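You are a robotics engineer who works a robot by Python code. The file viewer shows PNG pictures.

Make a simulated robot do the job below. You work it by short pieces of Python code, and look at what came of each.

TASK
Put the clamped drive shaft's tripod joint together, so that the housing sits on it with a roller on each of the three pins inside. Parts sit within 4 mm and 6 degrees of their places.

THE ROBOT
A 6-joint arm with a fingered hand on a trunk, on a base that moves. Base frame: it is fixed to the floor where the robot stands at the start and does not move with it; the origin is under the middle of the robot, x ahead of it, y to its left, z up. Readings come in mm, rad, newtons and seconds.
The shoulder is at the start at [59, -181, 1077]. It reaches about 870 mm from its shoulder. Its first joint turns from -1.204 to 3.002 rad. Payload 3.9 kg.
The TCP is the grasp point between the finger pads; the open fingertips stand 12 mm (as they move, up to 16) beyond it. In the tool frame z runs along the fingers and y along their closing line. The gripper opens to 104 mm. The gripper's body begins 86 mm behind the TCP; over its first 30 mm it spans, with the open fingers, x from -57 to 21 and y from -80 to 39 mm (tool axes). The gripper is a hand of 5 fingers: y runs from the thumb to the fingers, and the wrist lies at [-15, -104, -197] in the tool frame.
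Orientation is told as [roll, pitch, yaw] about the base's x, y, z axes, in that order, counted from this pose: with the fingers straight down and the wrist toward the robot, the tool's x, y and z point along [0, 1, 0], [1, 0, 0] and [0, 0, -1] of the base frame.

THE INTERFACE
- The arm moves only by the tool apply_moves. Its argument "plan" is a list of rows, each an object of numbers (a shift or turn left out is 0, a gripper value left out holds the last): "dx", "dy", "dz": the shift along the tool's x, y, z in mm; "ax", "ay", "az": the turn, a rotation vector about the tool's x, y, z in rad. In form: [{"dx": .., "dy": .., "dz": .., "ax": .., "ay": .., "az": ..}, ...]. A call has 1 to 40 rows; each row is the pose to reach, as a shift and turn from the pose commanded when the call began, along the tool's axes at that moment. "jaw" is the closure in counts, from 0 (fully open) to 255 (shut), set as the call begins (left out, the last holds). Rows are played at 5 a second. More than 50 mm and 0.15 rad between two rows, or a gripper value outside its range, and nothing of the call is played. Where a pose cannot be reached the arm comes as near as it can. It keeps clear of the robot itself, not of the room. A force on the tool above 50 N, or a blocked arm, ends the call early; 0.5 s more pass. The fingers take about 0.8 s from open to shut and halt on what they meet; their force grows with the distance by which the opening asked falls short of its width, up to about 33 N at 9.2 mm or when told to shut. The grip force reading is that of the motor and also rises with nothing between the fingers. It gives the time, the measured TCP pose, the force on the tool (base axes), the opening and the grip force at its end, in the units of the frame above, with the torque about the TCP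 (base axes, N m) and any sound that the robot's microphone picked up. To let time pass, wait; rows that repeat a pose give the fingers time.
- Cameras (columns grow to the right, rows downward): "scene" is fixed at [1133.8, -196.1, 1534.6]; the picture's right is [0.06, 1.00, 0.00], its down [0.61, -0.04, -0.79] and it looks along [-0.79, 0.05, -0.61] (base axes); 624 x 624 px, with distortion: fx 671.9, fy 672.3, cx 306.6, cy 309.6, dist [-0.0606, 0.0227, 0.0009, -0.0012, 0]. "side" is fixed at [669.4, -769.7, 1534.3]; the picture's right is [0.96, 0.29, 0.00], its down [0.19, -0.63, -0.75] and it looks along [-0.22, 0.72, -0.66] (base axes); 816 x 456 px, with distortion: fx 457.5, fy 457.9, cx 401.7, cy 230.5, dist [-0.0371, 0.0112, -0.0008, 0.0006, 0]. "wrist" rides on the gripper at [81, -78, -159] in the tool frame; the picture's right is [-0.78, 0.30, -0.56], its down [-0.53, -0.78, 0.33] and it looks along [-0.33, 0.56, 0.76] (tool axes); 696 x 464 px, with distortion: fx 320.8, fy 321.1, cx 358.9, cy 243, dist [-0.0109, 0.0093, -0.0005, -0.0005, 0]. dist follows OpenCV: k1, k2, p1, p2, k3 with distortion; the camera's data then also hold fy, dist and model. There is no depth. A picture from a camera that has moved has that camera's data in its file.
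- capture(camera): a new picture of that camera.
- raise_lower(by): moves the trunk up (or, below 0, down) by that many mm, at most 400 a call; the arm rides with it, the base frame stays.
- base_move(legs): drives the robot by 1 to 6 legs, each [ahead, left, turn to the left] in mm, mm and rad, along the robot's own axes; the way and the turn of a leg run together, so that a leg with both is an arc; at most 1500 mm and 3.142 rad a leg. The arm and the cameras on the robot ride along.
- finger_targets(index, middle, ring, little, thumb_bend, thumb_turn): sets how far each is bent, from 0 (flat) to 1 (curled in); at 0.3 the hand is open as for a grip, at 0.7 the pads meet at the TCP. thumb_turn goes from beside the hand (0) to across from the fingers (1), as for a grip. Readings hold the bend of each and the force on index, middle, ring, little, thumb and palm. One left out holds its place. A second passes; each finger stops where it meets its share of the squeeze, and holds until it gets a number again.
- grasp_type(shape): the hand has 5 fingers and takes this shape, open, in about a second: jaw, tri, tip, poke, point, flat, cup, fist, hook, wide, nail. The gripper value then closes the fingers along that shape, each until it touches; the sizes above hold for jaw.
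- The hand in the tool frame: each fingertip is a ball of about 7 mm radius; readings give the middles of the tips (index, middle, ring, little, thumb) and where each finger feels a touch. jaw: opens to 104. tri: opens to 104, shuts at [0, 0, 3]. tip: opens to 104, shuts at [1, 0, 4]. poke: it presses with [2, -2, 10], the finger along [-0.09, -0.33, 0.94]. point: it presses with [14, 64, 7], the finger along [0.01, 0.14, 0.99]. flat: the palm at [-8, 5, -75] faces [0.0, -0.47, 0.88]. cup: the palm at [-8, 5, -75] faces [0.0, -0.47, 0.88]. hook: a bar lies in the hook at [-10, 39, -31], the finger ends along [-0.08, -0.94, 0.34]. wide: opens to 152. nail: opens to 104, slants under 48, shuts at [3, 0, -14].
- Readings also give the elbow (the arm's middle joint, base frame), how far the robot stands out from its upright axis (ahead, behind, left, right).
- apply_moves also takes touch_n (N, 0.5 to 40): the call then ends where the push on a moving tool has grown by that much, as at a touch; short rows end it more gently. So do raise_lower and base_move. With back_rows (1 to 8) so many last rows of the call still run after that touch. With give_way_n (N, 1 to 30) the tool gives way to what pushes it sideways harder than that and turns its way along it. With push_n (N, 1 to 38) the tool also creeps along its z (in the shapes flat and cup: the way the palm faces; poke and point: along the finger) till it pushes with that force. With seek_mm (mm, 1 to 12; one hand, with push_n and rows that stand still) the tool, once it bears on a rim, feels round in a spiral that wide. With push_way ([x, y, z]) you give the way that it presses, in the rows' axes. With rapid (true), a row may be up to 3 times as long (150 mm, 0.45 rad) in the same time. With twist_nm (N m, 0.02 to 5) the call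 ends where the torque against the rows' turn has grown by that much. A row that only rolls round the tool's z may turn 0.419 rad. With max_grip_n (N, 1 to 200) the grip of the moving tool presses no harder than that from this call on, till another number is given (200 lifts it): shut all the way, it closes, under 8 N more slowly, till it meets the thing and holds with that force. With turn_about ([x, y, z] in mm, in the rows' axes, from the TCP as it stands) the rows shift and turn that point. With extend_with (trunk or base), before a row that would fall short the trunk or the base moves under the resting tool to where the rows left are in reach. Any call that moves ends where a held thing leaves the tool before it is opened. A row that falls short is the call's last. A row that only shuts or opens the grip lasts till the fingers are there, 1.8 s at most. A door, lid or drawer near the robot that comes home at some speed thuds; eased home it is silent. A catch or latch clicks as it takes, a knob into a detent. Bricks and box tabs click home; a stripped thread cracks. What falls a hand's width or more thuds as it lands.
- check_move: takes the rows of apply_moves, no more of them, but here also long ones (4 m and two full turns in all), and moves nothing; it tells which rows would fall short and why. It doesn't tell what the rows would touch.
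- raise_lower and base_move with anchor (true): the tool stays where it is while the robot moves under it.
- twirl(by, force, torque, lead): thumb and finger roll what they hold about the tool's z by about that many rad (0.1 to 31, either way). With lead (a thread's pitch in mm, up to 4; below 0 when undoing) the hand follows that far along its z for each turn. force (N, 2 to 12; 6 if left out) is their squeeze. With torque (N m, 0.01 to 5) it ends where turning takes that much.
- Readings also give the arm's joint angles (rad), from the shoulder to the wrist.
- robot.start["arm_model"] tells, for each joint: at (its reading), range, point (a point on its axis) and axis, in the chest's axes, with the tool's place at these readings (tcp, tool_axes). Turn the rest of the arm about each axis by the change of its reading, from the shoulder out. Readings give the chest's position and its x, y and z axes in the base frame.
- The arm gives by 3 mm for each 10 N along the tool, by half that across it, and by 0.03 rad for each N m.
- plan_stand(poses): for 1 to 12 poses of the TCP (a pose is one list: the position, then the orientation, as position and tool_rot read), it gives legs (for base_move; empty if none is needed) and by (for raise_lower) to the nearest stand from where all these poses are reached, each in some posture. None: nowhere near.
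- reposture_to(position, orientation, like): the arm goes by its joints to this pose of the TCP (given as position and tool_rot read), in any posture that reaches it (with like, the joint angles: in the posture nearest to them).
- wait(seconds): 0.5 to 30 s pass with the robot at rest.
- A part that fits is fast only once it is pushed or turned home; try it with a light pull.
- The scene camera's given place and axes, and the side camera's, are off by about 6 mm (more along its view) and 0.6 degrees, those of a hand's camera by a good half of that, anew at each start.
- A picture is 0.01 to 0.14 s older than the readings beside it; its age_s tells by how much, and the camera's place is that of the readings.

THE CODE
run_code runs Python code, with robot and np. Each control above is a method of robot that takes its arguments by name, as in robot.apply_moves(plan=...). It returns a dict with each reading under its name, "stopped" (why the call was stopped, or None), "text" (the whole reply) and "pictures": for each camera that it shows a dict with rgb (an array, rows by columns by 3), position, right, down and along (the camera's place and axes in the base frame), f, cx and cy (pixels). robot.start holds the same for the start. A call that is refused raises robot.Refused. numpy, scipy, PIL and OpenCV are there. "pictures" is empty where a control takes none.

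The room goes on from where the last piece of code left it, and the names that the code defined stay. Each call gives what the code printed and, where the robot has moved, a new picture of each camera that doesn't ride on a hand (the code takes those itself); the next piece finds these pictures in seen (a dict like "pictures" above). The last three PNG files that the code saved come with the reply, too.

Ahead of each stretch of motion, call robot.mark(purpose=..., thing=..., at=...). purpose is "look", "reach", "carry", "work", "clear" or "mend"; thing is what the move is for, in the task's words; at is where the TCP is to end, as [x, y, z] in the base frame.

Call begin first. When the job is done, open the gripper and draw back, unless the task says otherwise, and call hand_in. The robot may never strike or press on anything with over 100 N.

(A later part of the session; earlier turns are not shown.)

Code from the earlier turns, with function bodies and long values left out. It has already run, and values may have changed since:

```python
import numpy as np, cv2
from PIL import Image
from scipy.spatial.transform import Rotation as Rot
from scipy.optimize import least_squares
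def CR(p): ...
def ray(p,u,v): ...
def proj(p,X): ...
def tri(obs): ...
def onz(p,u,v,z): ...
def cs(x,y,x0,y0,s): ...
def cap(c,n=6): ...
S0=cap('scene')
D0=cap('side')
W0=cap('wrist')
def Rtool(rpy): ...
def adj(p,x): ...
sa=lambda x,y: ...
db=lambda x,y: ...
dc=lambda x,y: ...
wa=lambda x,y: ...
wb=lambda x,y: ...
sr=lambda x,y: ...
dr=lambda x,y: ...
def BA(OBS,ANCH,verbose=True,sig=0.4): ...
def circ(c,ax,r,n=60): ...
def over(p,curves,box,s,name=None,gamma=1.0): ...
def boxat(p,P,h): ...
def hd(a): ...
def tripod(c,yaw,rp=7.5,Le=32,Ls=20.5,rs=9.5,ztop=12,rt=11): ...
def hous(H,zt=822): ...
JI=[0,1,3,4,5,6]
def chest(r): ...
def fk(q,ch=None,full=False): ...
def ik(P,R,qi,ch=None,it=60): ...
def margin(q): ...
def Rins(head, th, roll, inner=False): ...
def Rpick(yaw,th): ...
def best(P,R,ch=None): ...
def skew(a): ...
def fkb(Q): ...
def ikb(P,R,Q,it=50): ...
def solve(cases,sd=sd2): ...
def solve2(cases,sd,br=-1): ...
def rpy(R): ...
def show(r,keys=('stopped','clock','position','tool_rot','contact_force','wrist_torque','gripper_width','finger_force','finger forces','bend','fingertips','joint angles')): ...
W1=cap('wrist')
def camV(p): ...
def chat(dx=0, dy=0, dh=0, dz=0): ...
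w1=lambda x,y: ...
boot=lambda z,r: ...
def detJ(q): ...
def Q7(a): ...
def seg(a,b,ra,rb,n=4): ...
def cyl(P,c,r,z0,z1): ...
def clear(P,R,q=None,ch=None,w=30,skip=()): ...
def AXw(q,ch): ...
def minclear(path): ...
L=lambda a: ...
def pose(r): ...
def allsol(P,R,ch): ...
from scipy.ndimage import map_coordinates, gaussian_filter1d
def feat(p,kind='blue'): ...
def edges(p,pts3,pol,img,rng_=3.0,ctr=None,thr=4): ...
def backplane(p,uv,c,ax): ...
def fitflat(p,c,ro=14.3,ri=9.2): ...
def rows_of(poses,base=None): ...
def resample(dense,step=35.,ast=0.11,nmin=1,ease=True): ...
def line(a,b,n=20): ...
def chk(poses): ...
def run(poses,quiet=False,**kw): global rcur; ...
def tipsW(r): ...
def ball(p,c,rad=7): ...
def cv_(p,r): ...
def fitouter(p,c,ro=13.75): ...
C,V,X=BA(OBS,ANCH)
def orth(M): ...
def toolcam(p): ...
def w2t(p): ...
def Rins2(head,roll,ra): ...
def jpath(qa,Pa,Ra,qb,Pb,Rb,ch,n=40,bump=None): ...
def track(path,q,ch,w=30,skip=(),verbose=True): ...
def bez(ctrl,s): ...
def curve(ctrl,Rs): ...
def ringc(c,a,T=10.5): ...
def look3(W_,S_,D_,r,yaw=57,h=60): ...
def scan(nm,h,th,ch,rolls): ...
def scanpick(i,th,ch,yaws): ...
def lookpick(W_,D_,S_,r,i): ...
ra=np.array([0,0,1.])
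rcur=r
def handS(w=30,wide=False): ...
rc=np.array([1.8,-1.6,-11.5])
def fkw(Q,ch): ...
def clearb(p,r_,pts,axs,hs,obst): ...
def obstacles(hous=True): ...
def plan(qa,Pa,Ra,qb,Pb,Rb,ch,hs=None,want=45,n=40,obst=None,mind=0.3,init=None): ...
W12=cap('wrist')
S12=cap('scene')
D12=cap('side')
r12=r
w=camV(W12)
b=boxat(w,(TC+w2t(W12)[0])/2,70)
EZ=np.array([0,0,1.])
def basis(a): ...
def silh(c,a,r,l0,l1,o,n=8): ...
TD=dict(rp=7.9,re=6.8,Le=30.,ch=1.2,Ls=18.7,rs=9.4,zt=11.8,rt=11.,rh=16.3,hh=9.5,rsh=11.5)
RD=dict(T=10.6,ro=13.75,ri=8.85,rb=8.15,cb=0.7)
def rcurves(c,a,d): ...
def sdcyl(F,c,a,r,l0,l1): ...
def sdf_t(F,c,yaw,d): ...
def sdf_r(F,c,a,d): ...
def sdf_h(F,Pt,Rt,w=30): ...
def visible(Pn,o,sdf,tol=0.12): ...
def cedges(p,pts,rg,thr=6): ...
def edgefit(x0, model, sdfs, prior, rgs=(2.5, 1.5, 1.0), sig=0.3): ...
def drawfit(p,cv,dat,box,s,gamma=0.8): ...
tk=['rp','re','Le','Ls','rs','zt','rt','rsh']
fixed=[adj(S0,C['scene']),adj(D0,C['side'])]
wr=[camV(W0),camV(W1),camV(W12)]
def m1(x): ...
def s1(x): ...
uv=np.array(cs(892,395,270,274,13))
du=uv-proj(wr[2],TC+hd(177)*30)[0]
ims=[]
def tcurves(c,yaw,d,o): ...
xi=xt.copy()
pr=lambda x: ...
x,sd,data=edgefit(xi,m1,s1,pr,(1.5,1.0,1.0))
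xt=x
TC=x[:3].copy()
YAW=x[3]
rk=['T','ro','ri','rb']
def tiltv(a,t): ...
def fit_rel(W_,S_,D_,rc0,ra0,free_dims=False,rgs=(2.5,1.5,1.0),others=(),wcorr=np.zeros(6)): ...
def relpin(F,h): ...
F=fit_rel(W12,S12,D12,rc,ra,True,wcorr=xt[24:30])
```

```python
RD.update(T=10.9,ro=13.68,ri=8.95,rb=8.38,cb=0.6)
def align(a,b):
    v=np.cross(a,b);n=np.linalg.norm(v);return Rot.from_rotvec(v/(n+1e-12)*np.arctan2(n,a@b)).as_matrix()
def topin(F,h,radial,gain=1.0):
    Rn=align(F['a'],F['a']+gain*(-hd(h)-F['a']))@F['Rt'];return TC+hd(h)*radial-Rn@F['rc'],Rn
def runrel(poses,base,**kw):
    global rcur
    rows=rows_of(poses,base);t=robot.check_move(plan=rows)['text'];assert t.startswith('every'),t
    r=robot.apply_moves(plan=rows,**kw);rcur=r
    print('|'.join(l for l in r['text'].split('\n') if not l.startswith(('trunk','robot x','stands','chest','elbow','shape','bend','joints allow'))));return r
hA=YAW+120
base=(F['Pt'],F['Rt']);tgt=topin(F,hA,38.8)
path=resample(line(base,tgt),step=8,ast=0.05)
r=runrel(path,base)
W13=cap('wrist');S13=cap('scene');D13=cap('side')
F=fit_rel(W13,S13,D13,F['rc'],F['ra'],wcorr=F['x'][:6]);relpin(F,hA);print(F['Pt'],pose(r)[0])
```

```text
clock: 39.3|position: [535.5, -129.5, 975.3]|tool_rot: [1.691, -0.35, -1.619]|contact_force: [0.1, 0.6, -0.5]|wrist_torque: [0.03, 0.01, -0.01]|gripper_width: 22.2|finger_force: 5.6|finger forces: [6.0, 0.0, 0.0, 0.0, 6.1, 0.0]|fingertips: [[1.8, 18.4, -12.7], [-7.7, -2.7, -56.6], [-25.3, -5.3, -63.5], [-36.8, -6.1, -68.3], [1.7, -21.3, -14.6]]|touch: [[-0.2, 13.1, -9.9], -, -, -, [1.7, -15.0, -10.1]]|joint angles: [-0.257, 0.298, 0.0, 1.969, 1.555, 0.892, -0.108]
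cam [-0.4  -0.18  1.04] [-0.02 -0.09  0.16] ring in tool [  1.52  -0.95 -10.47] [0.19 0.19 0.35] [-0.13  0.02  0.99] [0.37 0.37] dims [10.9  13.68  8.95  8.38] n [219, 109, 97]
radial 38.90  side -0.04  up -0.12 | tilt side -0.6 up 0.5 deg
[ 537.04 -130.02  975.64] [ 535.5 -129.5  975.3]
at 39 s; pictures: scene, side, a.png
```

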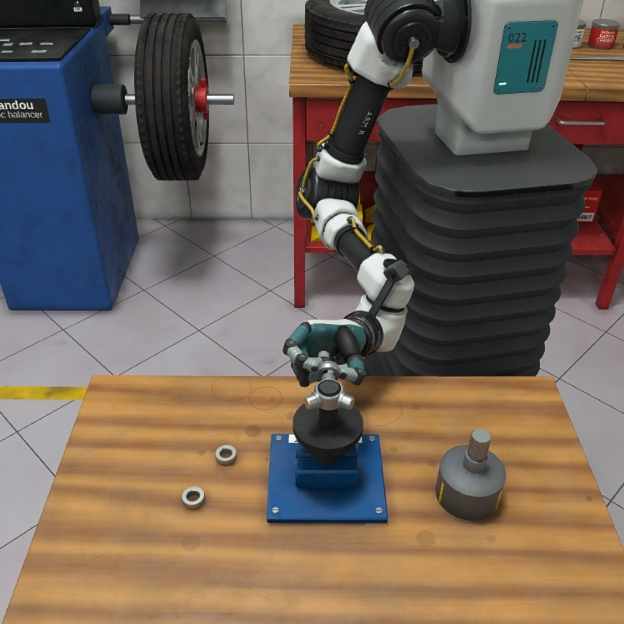

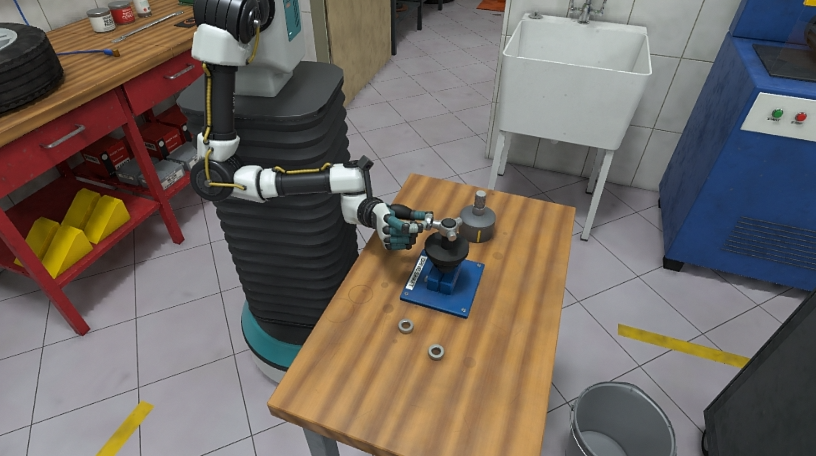

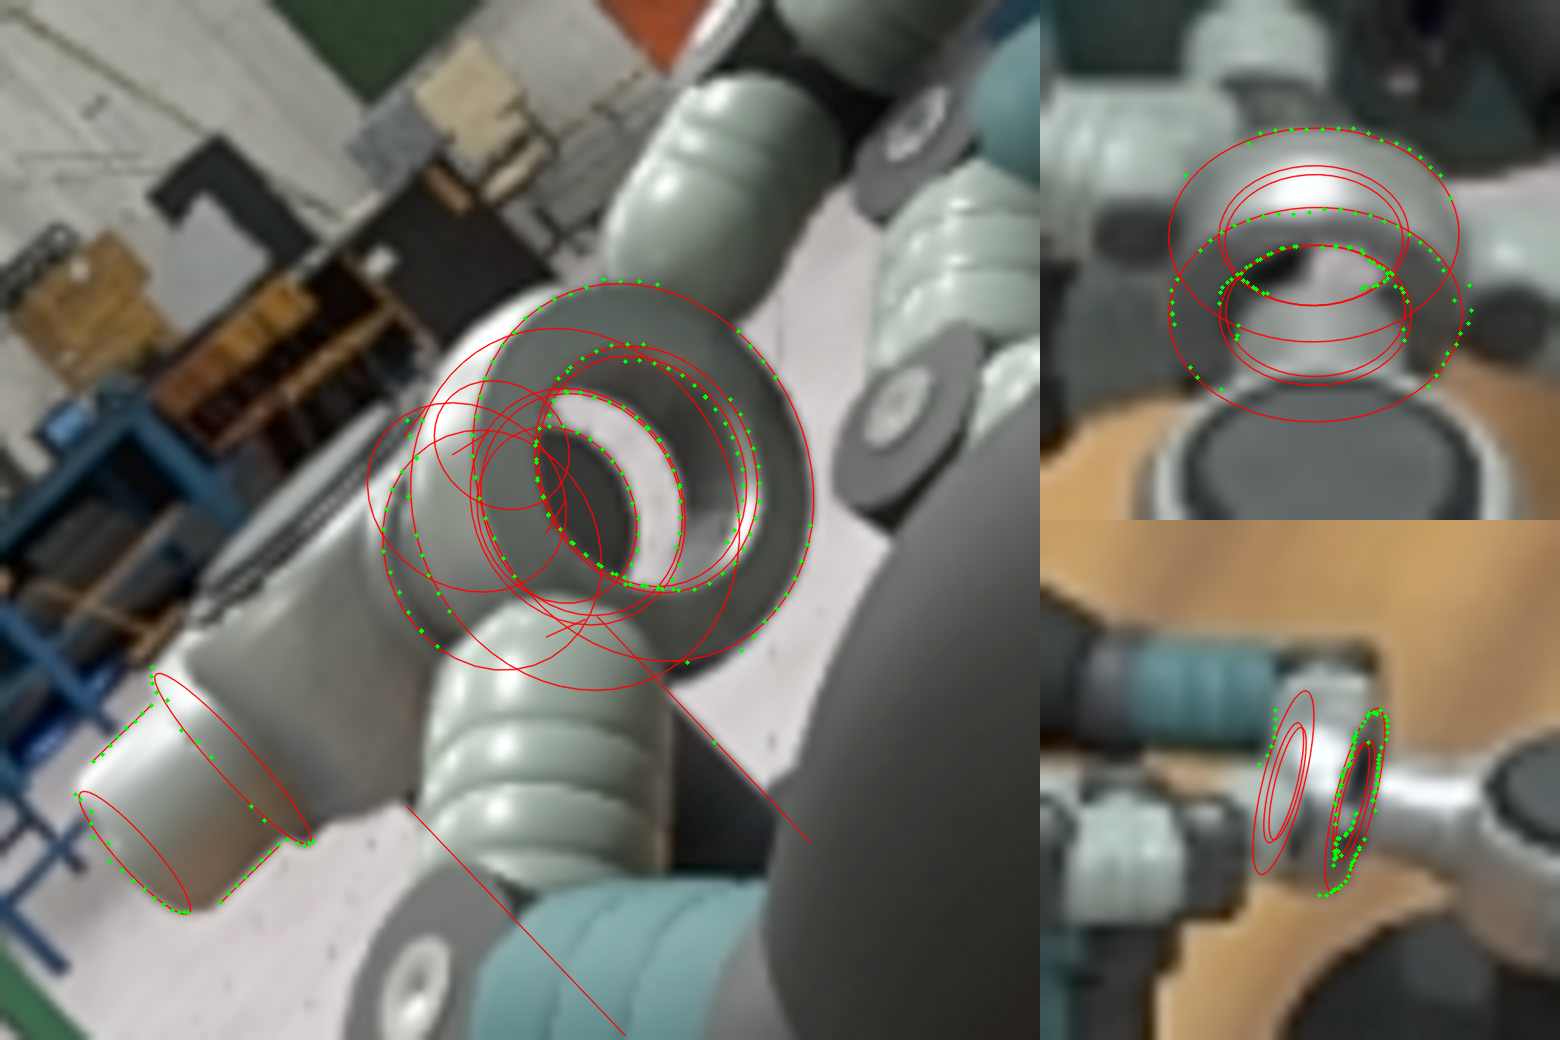

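```python
base=(F['Pt'],F['Rt'])
path=[topin(F,hA,x_) for x_ in (37.4,35.9,34.4,32.9,31.4,29.9,28.4,26.9,25.6,24.6,24.1,24.1)]
r=runrel(path,base,touch_n=2.5)
W14=cap('wrist');S14=cap('scene');D14=cap('side')
F=fit_rel(W14,S14,D14,F['rc'],F['ra'],wcorr=F['x'][:6]);relpin(F,hA);print(F['Pt'],pose(r)[0])
```

```text
clock: 41.9|position: [547.7, -130.6, 976.9]|tool_rot: [1.702, -0.35, -1.613]|contact_force: [0.7, 1.2, 1.0]|wrist_torque: [0.0, -0.01, -0.02]|gripper_width: 22.1|finger_force: 5.0|finger forces: [5.9, 0.1, 0.0, 0.0, 6.6, 0.0]|fingertips: [[3.7, 17.0, -12.4], [-7.7, -2.7, -56.6], [-25.3, -5.3, -63.5], [-36.8, -6.1, -68.3], [1.7, -21.3, -14.6]]|touch: [[-0.4, 13.4, -10.2], -, -, -, [0.2, -16.4, -10.9]]|joint angles: [-0.22, 0.3, 0.0, 1.93, 1.548, 0.878, -0.091]|stopped in row 10: the force on the tool changed by as much as was asked; the commanded pose now lies on the row's line, as far along as the tool got
cam [-0.4   0.74  0.58] [ 0.01 -0.04 -0.02] ring in tool [  1.53  -1.22 -10.82] [0.19 0.19 0.35] [-0.16  0.    0.99] [0.53 0.52] dims [10.9  13.68  8.95  8.38] n [190, 74, 63]
radial 26.84  side 0.12  up -0.27 | tilt side 0.3 up 1.5 deg
[ 549.42 -131.07  975.72] [ 547.7 -130.6  976.9]
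at 42 s; pictures: scene, side, a.png
```

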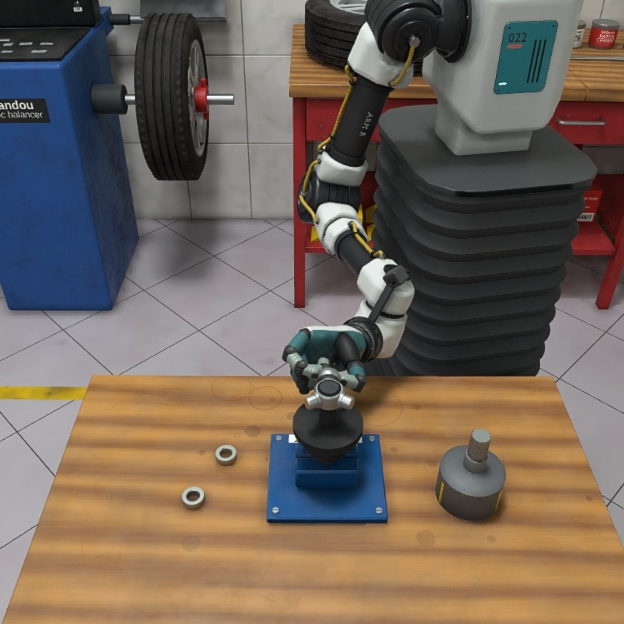

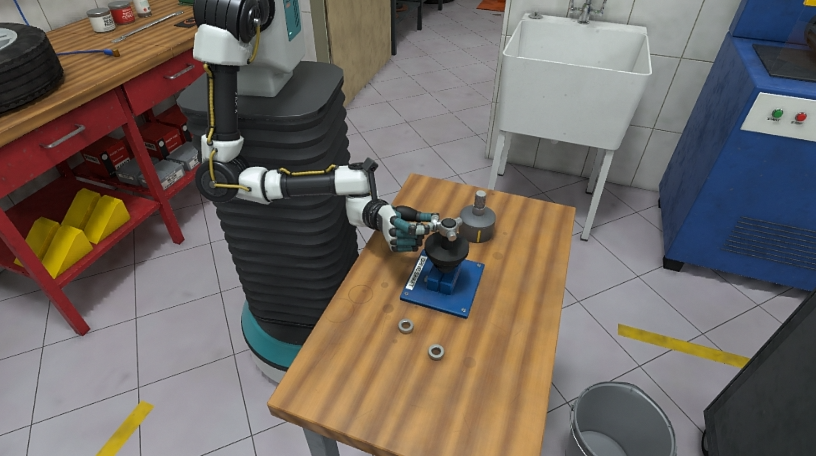

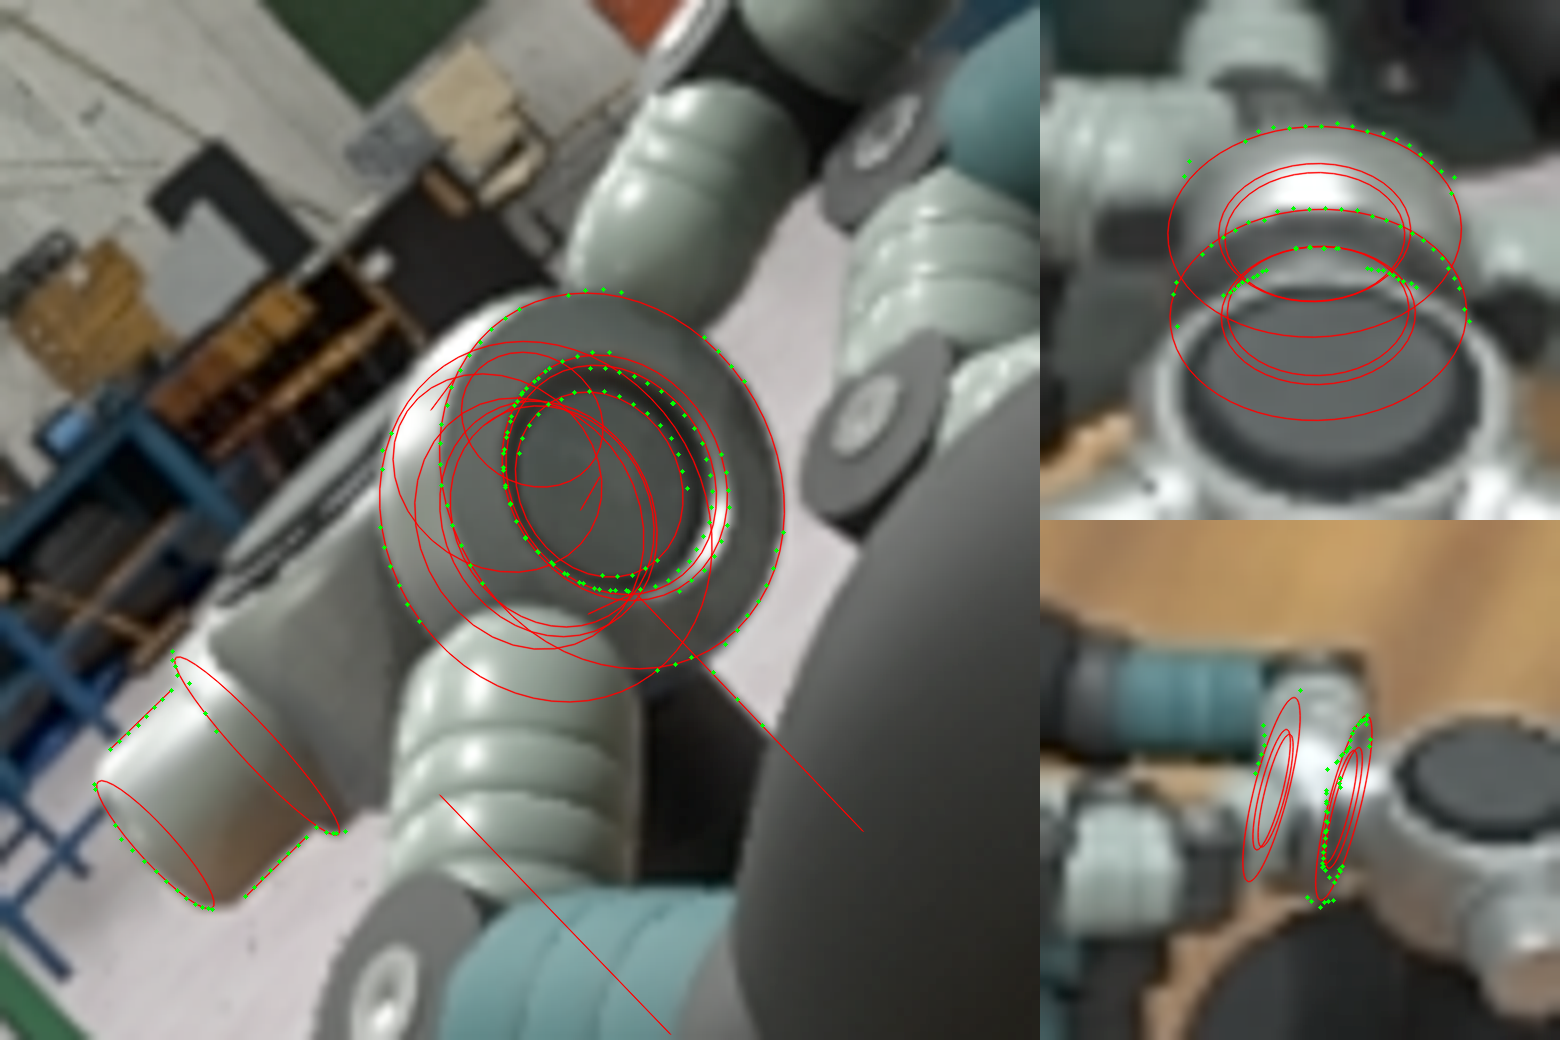

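```python
base=(F['Pt'],F['Rt'])
path=[(F['Pt']-hd(hA)*d+[0,0,0.4],F['Rt']) for d in (0.8,1.6,2.4,3.0,3.0,3.0)]
r=runrel(path,base,touch_n=4)
W15=cap('wrist');S15=cap('scene');D15=cap('side')
F=fit_rel(W15,S15,D15,F['rc'],F['ra'],wcorr=F['x'][:6]);relpin(F,hA);print(F['Pt'],pose(r)[0])
```

```text
clock: 43.5|position: [550.0, -130.9, 975.7]|tool_rot: [1.7, -0.35, -1.613]|contact_force: [-1.2, 3.3, -2.4]|mean force: [-1.01, 2.96, -0.67]|wrist_torque: [0.01, -0.05, -0.05]|gripper_width: 21.8|finger_force: 5.3|finger forces: [4.4, 0.0, 0.0, 0.0, 8.4, 0.1]|fingertips: [[3.7, 17.0, -12.4], [-7.7, -2.7, -56.6], [-25.3, -5.3, -63.5], [-36.8, -6.1, -68.3], [1.7, -21.3, -14.6]]|touch: [[2.3, 12.2, -11.0], -, -, -, [1.3, -16.0, -10.1]]|joint angles: [-0.215, 0.304, 0.0, 1.925, 1.553, 0.876, -0.091]
cam [-0.61  0.94  0.99] [ 0.01 -0.05  0.03] ring in tool [  1.93  -1.5  -10.92] [0.18 0.19 0.33] [-0.13  0.    0.99] [0.55 0.56] dims [10.9  13.68  8.95  8.38] n [197, 64, 51]
radial 24.86  side 0.19  up -0.05 | tilt side 0.8 up 0.2 deg
[ 551.53 -131.65  975.66] [ 550.  -130.9  975.7]
at 43 s; pictures: scene, side, a.png
```

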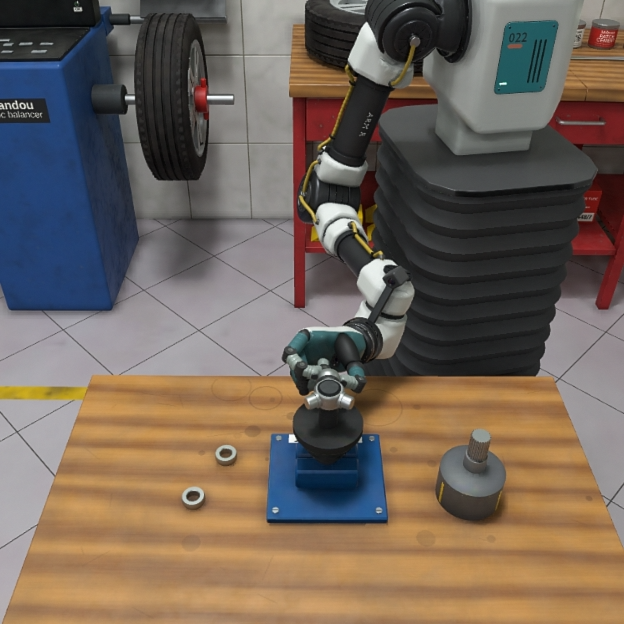

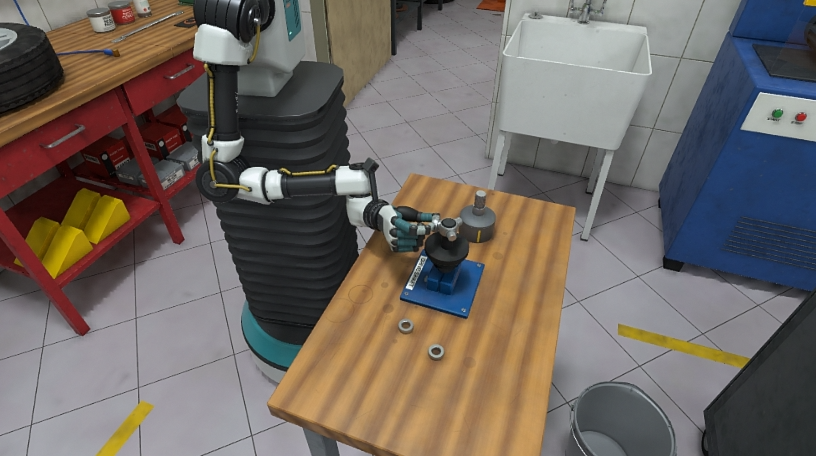

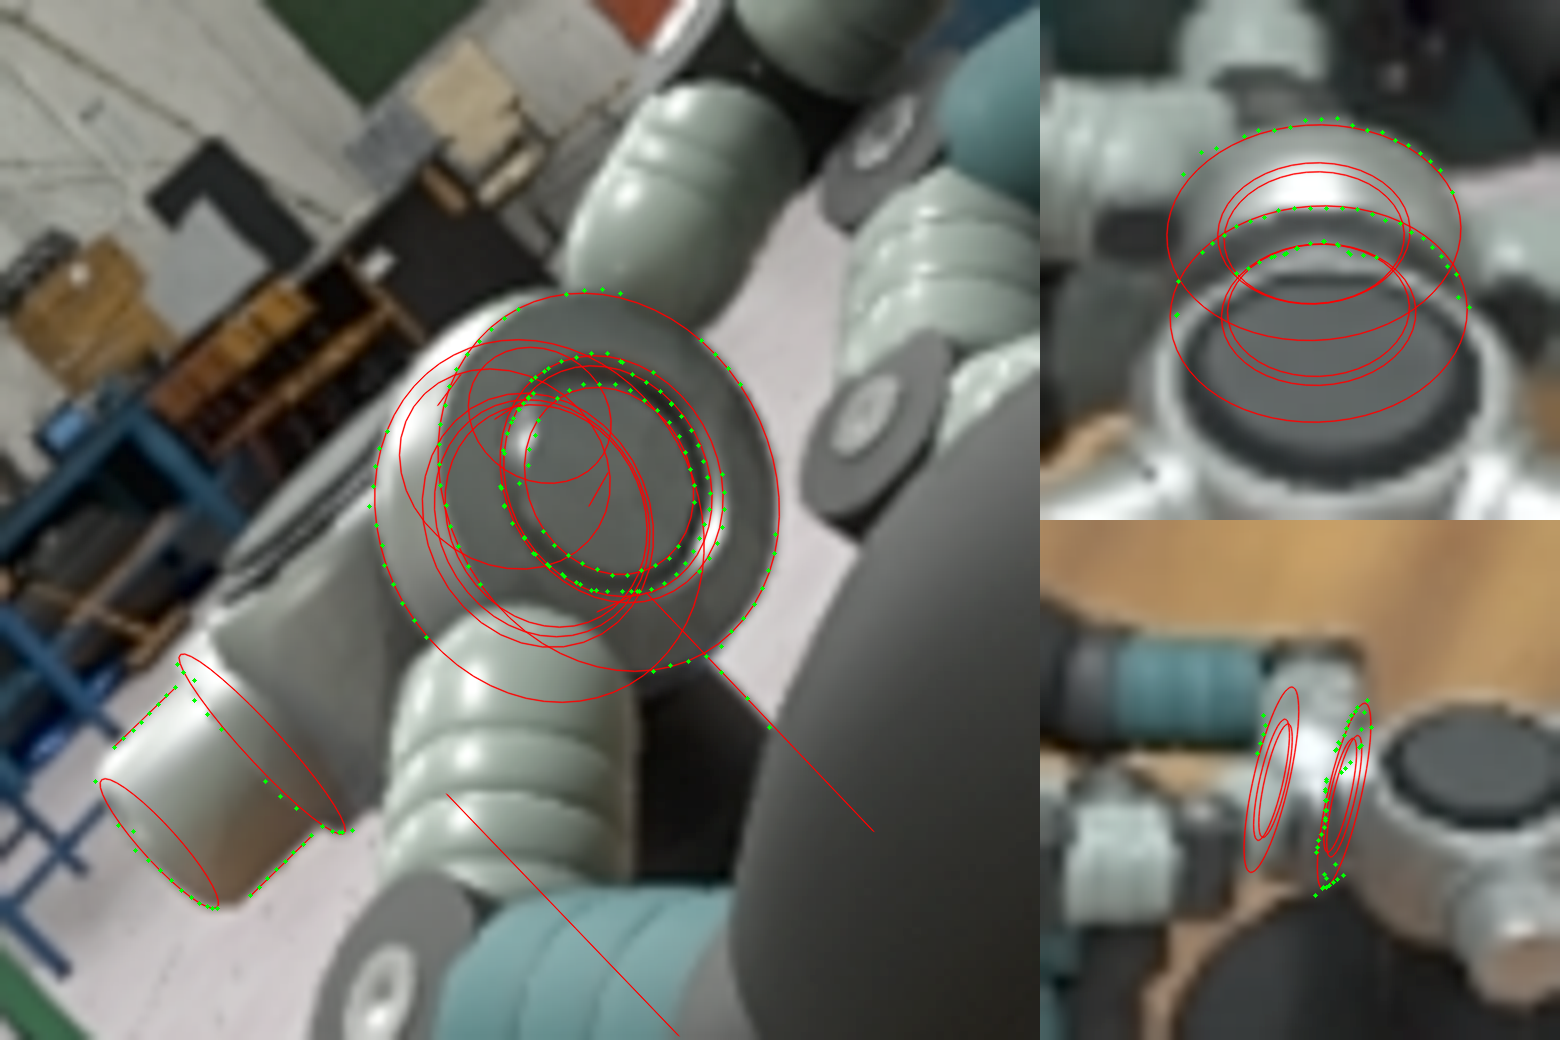

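```python
robot.mark(purpose='work',thing='first roller home on its pin',at=L(pose(rcur)[0]-hd(hA)*0.5))
base=(F['Pt'],F['Rt'])
way=F['Rt'].T@(-hd(hA))
r=runrel([(F['Pt']+[0,0.4,0],F['Rt'])]*5,base,push_n=3.5,push_way=L(way))
W16=cap('wrist');S16=cap('scene');D16=cap('side')
F=fit_rel(W16,S16,D16,F['rc'],F['ra'],wcorr=F['x'][:6]);relpin(F,hA);print(F['Pt'],pose(r)[0])
```

```text
clock: 44.9|position: [550.4, -130.6, 975.5]|tool_rot: [1.7, -0.35, -1.615]|contact_force: [-1.1, 1.4, -1.6]|mean force: [-2.52, 2.38, -1.63]|wrist_torque: [0.02, -0.02, -0.02]|gripper_width: 21.2|finger_force: 4.4|finger forces: [6.1, 0.0, 0.1, 0.1, 8.3, 0.0]|fingertips: [[3.7, 17.0, -12.4], [-7.7, -2.7, -56.6], [-25.3, -5.3, -63.5], [-36.8, -6.1, -68.3], [1.7, -21.3, -14.6]]|touch: [[2.0, 14.1, -11.5], -, -, -, [2.1, -15.3, -11.4]]|joint angles: [-0.211, 0.3, 0.0, 1.922, 1.55, 0.876, -0.091]
cam [-0.57  0.91  0.94] [ 0.01 -0.06  0.04] ring in tool [  2.05  -1.13 -11.16] [0.18 0.19 0.33] [-0.14  0.    0.99] [0.55 0.58] dims [10.9  13.68  8.95  8.38] n [201, 64, 55]
radial 24.83  side 0.22  up -0.05 | tilt side 0.7 up 0.4 deg
[ 551.83 -131.4   975.46] [ 550.4 -130.6  975.5]
at 45 s; pictures: scene, side, a.png
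```

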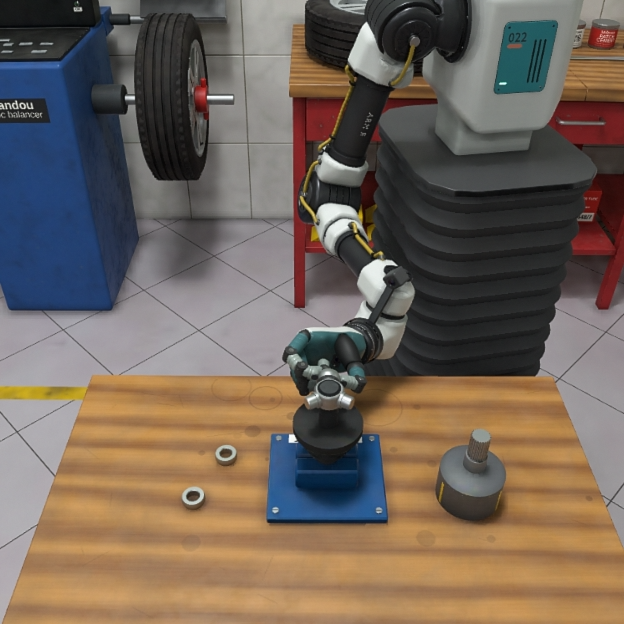

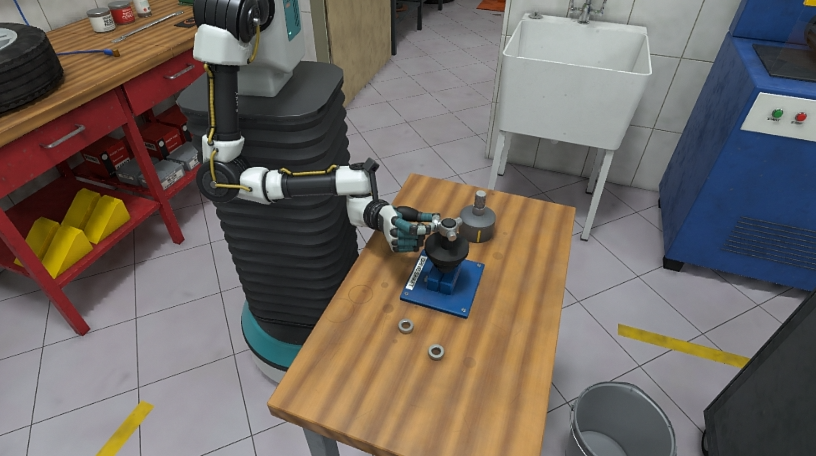

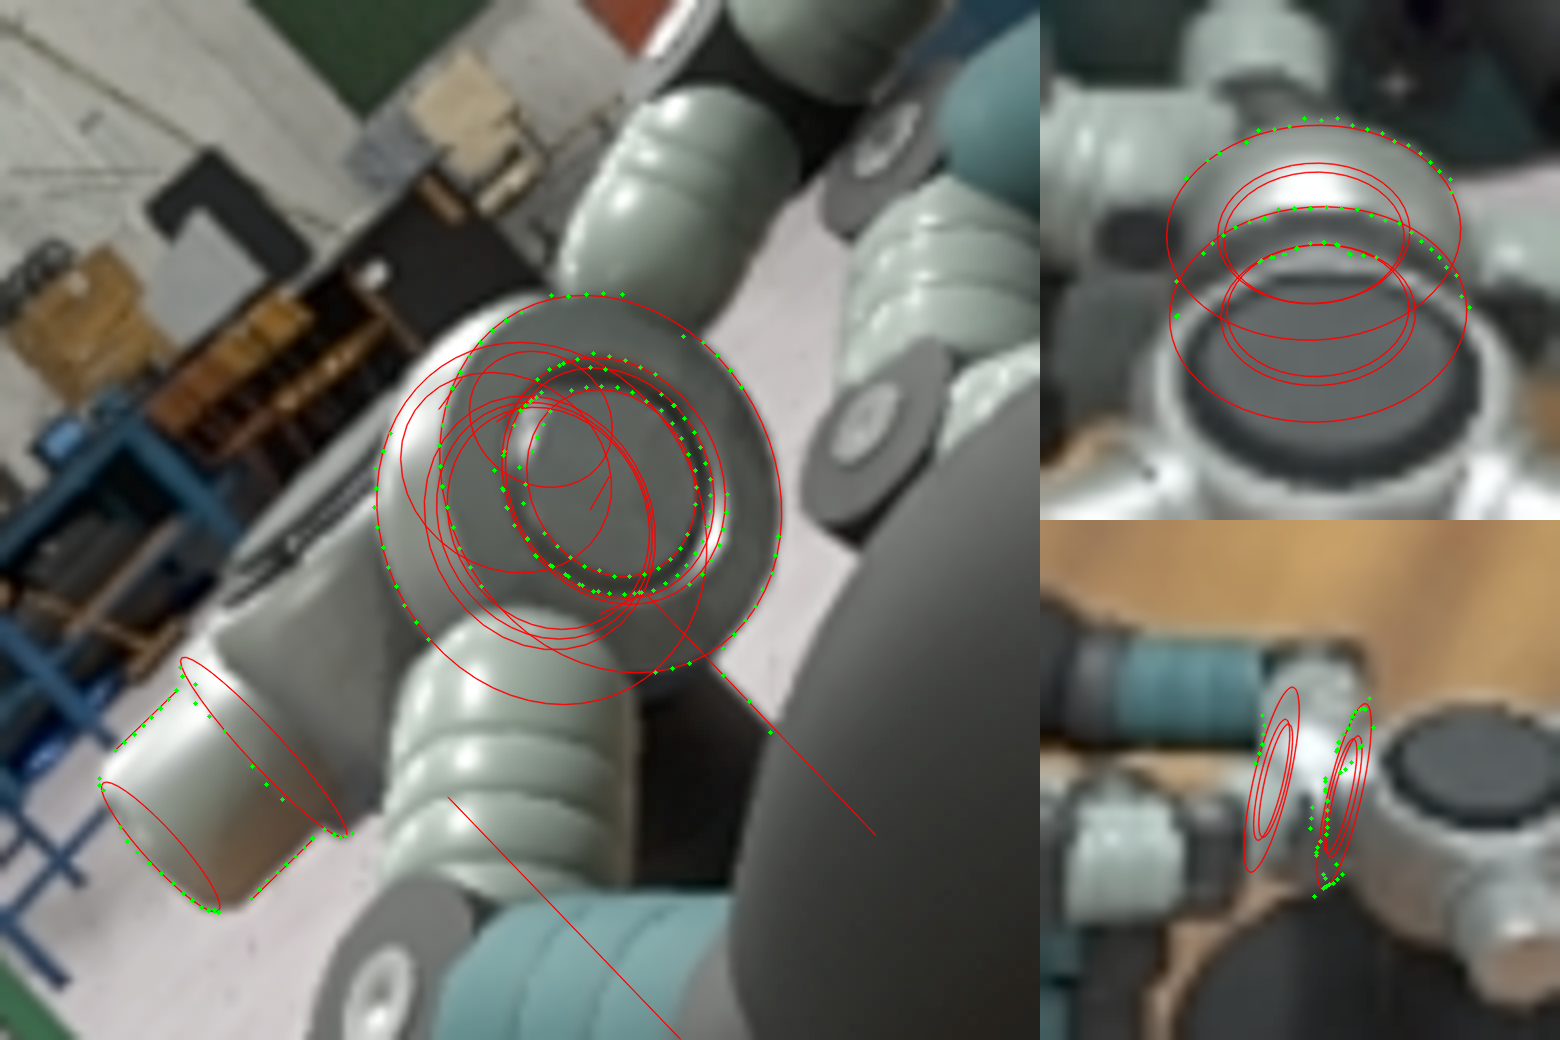

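```python
SEAT=24.8
robot.mark(purpose='clear',thing='first roller',at=L(pose(rcur)[0]+hd(hA)*55))
base=(F['Pt'],F['Rt'])
r=runrel([base]*3,base,jaw=160)
r=runrel([(F['Pt']+hd(hA)*d,F['Rt']) for d in (4,12,24,38,50,55)],base)
W17=cap('wrist');S17=cap('scene');D17=cap('side')
def lookT(W_,S_,D_,heads,name='a.png'):
    cv=[]
    for h in heads: cv+=[(c,0) for c in list(rcurves(TC+hd(h)*SEAT,hd(h),RD).values())[:2]]
    ims=[over(p,cv,boxat(p,TC,h),s,gamma=0.8) for p,h,s in ((adj(S_,C['scene']),35,9),(adj(D_,C['side']),35,9))]
    if W_ is not None: ims.append(over(camV(W_),cv,boxat(camV(W_),TC,63),5,gamma=0.8))
    Image.fromarray(np.hstack(ims)).save(name)
lookT(W17,S17,D17,[hA])
qc=np.array(rcur['joint angles']);CH1=chest(rcur)
def chat(dx,dy,dh,dz):
    Rz=Rot.from_euler('z',dh,degrees=True).as_matrix();s=(dz-9)/178
    return Rz@np.array([17.7-43.6*s,-4.5,1083+dz+3.6*s])+[dx,dy,0],Rz@Rot.from_euler('y',0.1757-0.1575*s).as_matrix()
print(chat(42.3,197.2,7.85,187)[0],CH1[0])
hB=YAW+240;hC=YAW;rcn=np.array([1.8,-1.3,-11])
rolls=[-30,-20,-10,0,10,20,30]
sdB=np.array([[0.9,1.0,0,0.9,2.4,-1.8,0.2],[0.7,1.,0,1.3,2.2,-1.6,0.5]])
for dy in (197,140,90):
  for dz in (-100,-40,20,80,187):
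    ch=chat(42,dy,7.85,dz);o=[]
    for rad in (25,62):
        Q,mg=solve2([(TC+hd(hB)*rad-Rins(hB,0,ro)@rcn,Rins(hB,0,ro),ch) for ro in rolls],sdB);o.append(mg)
    print(dy,dz,np.min(o,0))
```

```text
clock: 46.5|position: [551.3, -132.7, 975.7]|tool_rot: [1.702, -0.35, -1.613]|contact_force: [-0.9, 0.0, -0.4]|mean force: [-0.69, 0.6, -0.47]|wrist_torque: [-0.01, -0.04, 0.01]|gripper_width: 39.9|finger_force: 0.1|finger forces: [0.0, 0.0, 0.1, 0.0, 0.1, 0.0]|fingertips: [[2.5, 27.0, -14.1], [-8.0, -3.8, -46.6], [-24.6, -7.1, -56.1], [-37.4, -8.5, -63.2], [0.8, -26.9, -15.3]]|joint angles: [-0.209, 0.302, 0.0, 1.922, 1.552, 0.874, -0.093]
clock: 48.0|position: [494.6, -129.3, 977.7]|tool_rot: [1.702, -0.35, -1.613]|contact_force: [-0.3, 0.5, -0.1]|wrist_torque: [0.03, -0.02, 0.02]|gripper_width: 38.3|finger_force: 0.0|finger forces: [0.0, 0.1, 0.1, 0.0, 0.0, 0.0]|fingertips: [[2.5, 27.0, -14.1], [-8.0, -3.8, -46.6], [-24.9, -7.1, -54.6], [-37.2, -7.7, -62.2], [0.8, -26.9, -15.3]]|joint angles: [-0.38, 0.304, 0.0, 2.061, 1.517, 0.922, -0.066]
[  17.26  189.2  1273.6 ] [  15.3  190.7 1272.8]
197 -100 [ 0.01  0.06  0.13  0.19  0.15  0.07 -1.  ]
197 -40 [ 0.01  0.09  0.13  0.14  0.12  0.07 -1.  ]
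197 20 [-1.   -1.   -1.    0.02  0.04  0.02 -1.  ]
197 80 [-1. -1. -1. -1. -1. -1. -1.]
197 187 [-1. -1. -1. -1. -1. -1. -1.]
140 -100 [-1.    0.01  0.07  0.15  0.24  0.31  0.21]
140 -40 [0.08 0.12 0.18 0.25 0.33 0.31 0.22]
140 20 [0.15 0.23 0.28 0.31 0.3  0.27 0.2 ]
140 80 [-1.   -1.    0.11  0.18  0.21  0.2   0.16]
140 187 [-1. -1. -1. -1. -1. -1. -1.]
90 -100 [-1.    0.04  0.1   0.18  0.27  0.38  0.36]
90 -40 [0.1  0.15 0.21 0.28 0.37 0.46 0.37]
90 20 [0.22 0.27 0.33 0.41 0.47 0.42 0.35]
90 80 [0.16 0.26 0.34 0.37 0.38 0.36 0.3 ]
90 187 [-1. -1. -1. -1. -1. -1. -1.]
at 48 s; pictures: scene, side, a.png
```

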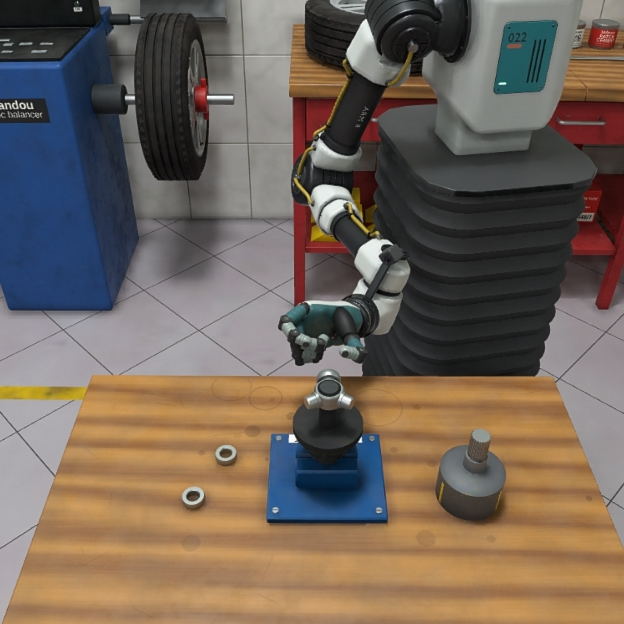

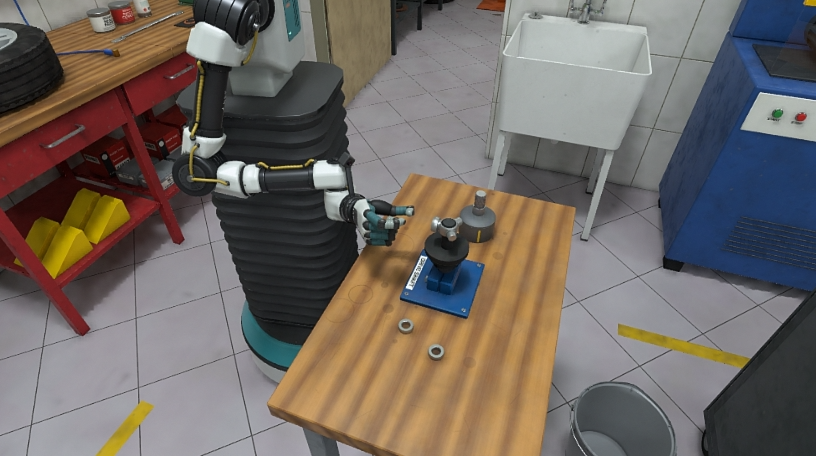

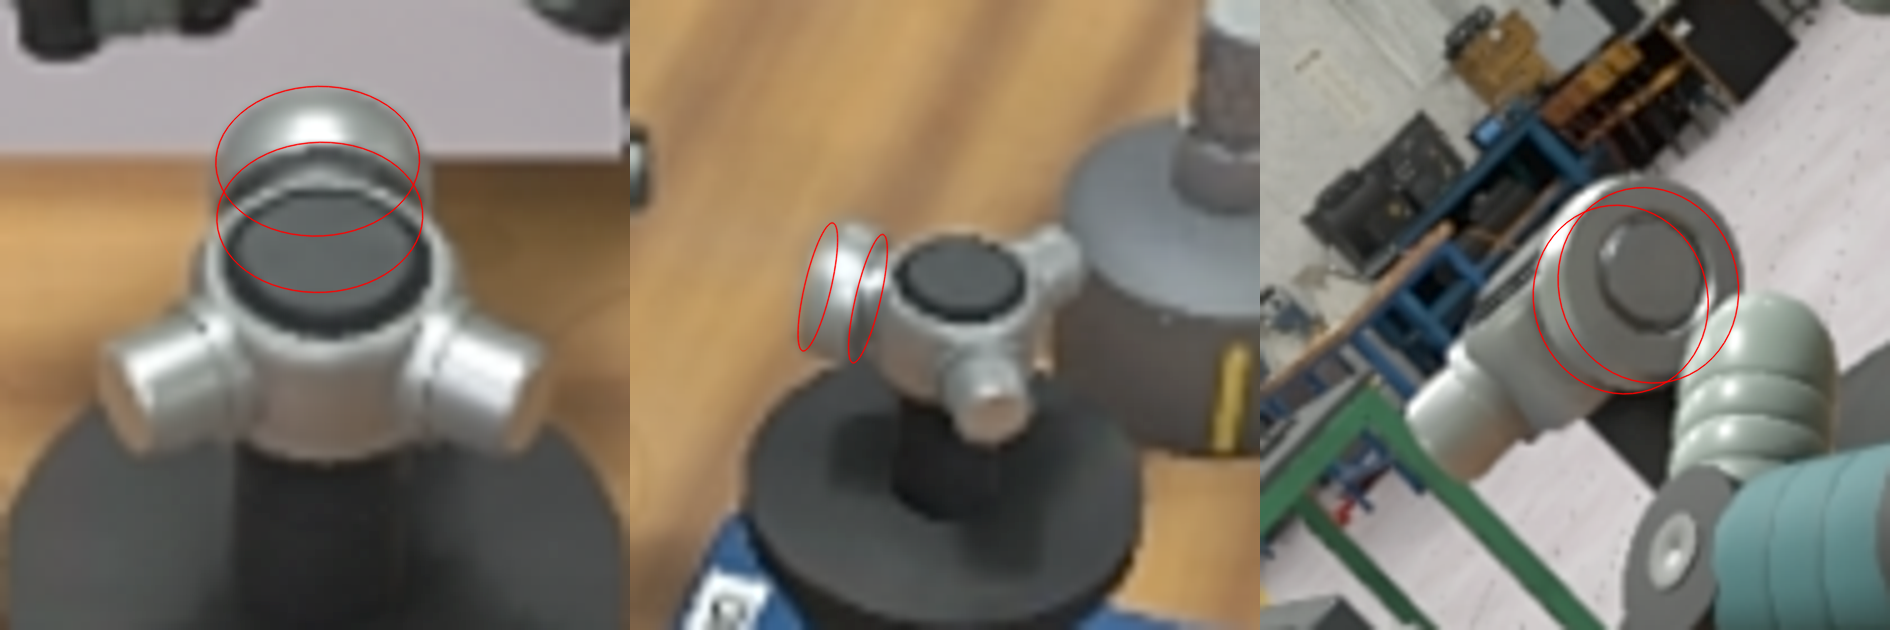

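```python
for dx,dy,dh in ((55,60,8),(55,0,8),(55,-50,8),(55,-100,8),(55,0,0),(55,-60,0),(55,0,20),(55,-50,20)):
    ch=chat(dx,dy,dh,187);o=[]
    for rad in (25,62):
        Q,mg=solve2([(TC+hd(hB)*rad-Rins(hB,0,ro)@rcn,Rins(hB,0,ro),ch) for ro in rolls],sdB);o.append(mg)
    print('B',dx,dy,dh,np.min(o,0),Q[3][JI])
rollsC=[30,45,60,120,130,140,150,160]
sdC=np.array([[0.7,0,0,0.8,-1.2,-1.8,-0.6],[0.7,0.3,0,1.2,-0.5,-1.8,-2],[0.7,0.3,0,1.2,-1.5,-1.5,-0.5]])
for dx,dy,dh in ((42,197,8),(65,260,8),(65,330,8),(65,330,0),(70,400,0),(70,400,-10),(70,480,-10),(80,550,-20)):
    ch=chat(dx,dy,dh,187);o=[]
    for rad in (25,62):
        Q,mg=solve2([(TC+hd(hC)*rad-Rins(hC,0,ro)@rcn,Rins(hC,0,ro),ch) for ro in rollsC],sdC);o.append(mg)
    print('C',dx,dy,dh,np.min(o,0),Q[5][JI])
for ro in rollsC:
    R=Rins(hC,0,ro);print(ro,[clear(TC+hd(hC)*rad-R@rcn,R,w=38,skip=('hub','pins','plate')) for rad in (25,62)])
```

```text
B 55 60 8 [-1.   -1.   -1.    0.17  0.3   0.32  0.3 ] [ 0.81  0.6   0.47  1.95 -1.79 -0.2 ]
B 55 0 8 [-1.    0.05  0.36  0.43  0.46  0.45  0.41] [ 0.58  0.56  0.91  2.04 -1.58 -0.02]
B 55 -50 8 [0.05 0.39 0.48 0.53 0.55 0.53 0.48] [ 0.51  0.49  1.08  2.   -1.47  0.05]
B 55 -100 8 [0.37 0.49 0.57 0.61 0.61 0.58 0.52] [ 0.48  0.4   1.19  1.91 -1.4   0.11]
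B 55 0 0 [-1.   -1.   -1.    0.32  0.35  0.34  0.31] [ 0.8   0.38  0.66  1.83 -1.69 -0.09]
B 55 -60 0 [-1.   -1.    0.4   0.44  0.45  0.42  0.37] [ 0.67  0.29  0.92  1.81 -1.56  0.03]
B 55 0 20 [0.23 0.32 0.36 0.43 0.51 0.6  0.67] [ 0.26  0.85  1.08  2.41 -1.41 -0.1 ]
B 55 -50 20 [0.34 0.39 0.44 0.51 0.6  0.7  0.75] [ 0.23  0.79  1.22  2.35 -1.28 -0.04]
C 42 197 8 [-1.   -1.   -1.    0.04  0.17  0.25  0.28  0.28] [ 0.87 -0.07  0.55 -1.17 -1.74 -0.33]
C 65 260 8 [-1.   -1.   -1.    0.18  0.24  0.29  0.33  0.37] [ 0.73  0.03  0.81 -1.13 -1.72 -0.48]
C 65 330 8 [-1.   -1.   -1.    0.27  0.32  0.37  0.41  0.45] [ 0.71  0.16  0.82 -1.04 -1.64 -0.51]
C 65 330 0 [-1.   -1.   -1.    0.05  0.21  0.3   0.34  0.36] [ 0.85  0.02  0.6  -1.16 -1.56 -0.44]
C 70 400 0 [-1.   -1.   -1.   -0.06  0.16  0.26  0.32  0.34] [ 0.85  0.13  0.56 -1.09 -1.46 -0.46]
C 70 400 -10 [-1.   -1.   -1.   -1.   -1.   -1.   -0.18 -0.08] [ 1.21 -0.03  0.03 -1.26 -1.31 -0.14]
C 70 480 -10 [-1. -1. -1. -1. -1. -1. -1. -1.] [ 1.39  0.1   0.03 -1.36 -1.14  0.01]
C 80 550 -20 [-1. -1. -1. -1. -1. -1. -1. -1.] [ 1.41  0.03  0.03 -1.4  -1.02 -0.06]
30 [{'table': 86.6, 'boot': 0.1, 'hous': 63.1}, {'table': 86.6, 'boot': 34.6, 'hous': 45.5}]
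45 [{'table': 87.4, 'boot': -1.9, 'hous': 67.9}, {'table': 87.4, 'boot': 28.3, 'hous': 44.9}]
60 [{'table': 92.2, 'boot': -1.2, 'hous': 68.2}, {'table': 92.2, 'boot': 23.1, 'hous': 45.4}]
120 [{'table': 94.5, 'boot': -5.9, 'hous': 45.2}, {'table': 94.5, 'boot': 21.6, 'hous': 49.1}]
130 [{'table': 99.1, 'boot': -0.1, 'hous': 29.0}, {'table': 99.1, 'boot': 24.8, 'hous': 38.1}]
140 [{'table': 105.2, 'boot': 6.8, 'hous': 12.9}, {'table': 105.2, 'boot': 28.7, 'hous': 24.8}]
150 [{'table': 97.2, 'boot': 14.3, 'hous': -2.0}, {'table': 97.2, 'boot': 33.0, 'hous': 14.0}]
160 [{'table': 79.3, 'boot': 22.0, 'hous': -11.8}, {'table': 79.3, 'boot': 37.7, 'hous': 7.8}]
at 48 s; pictures: none, as the robot has not moved
```

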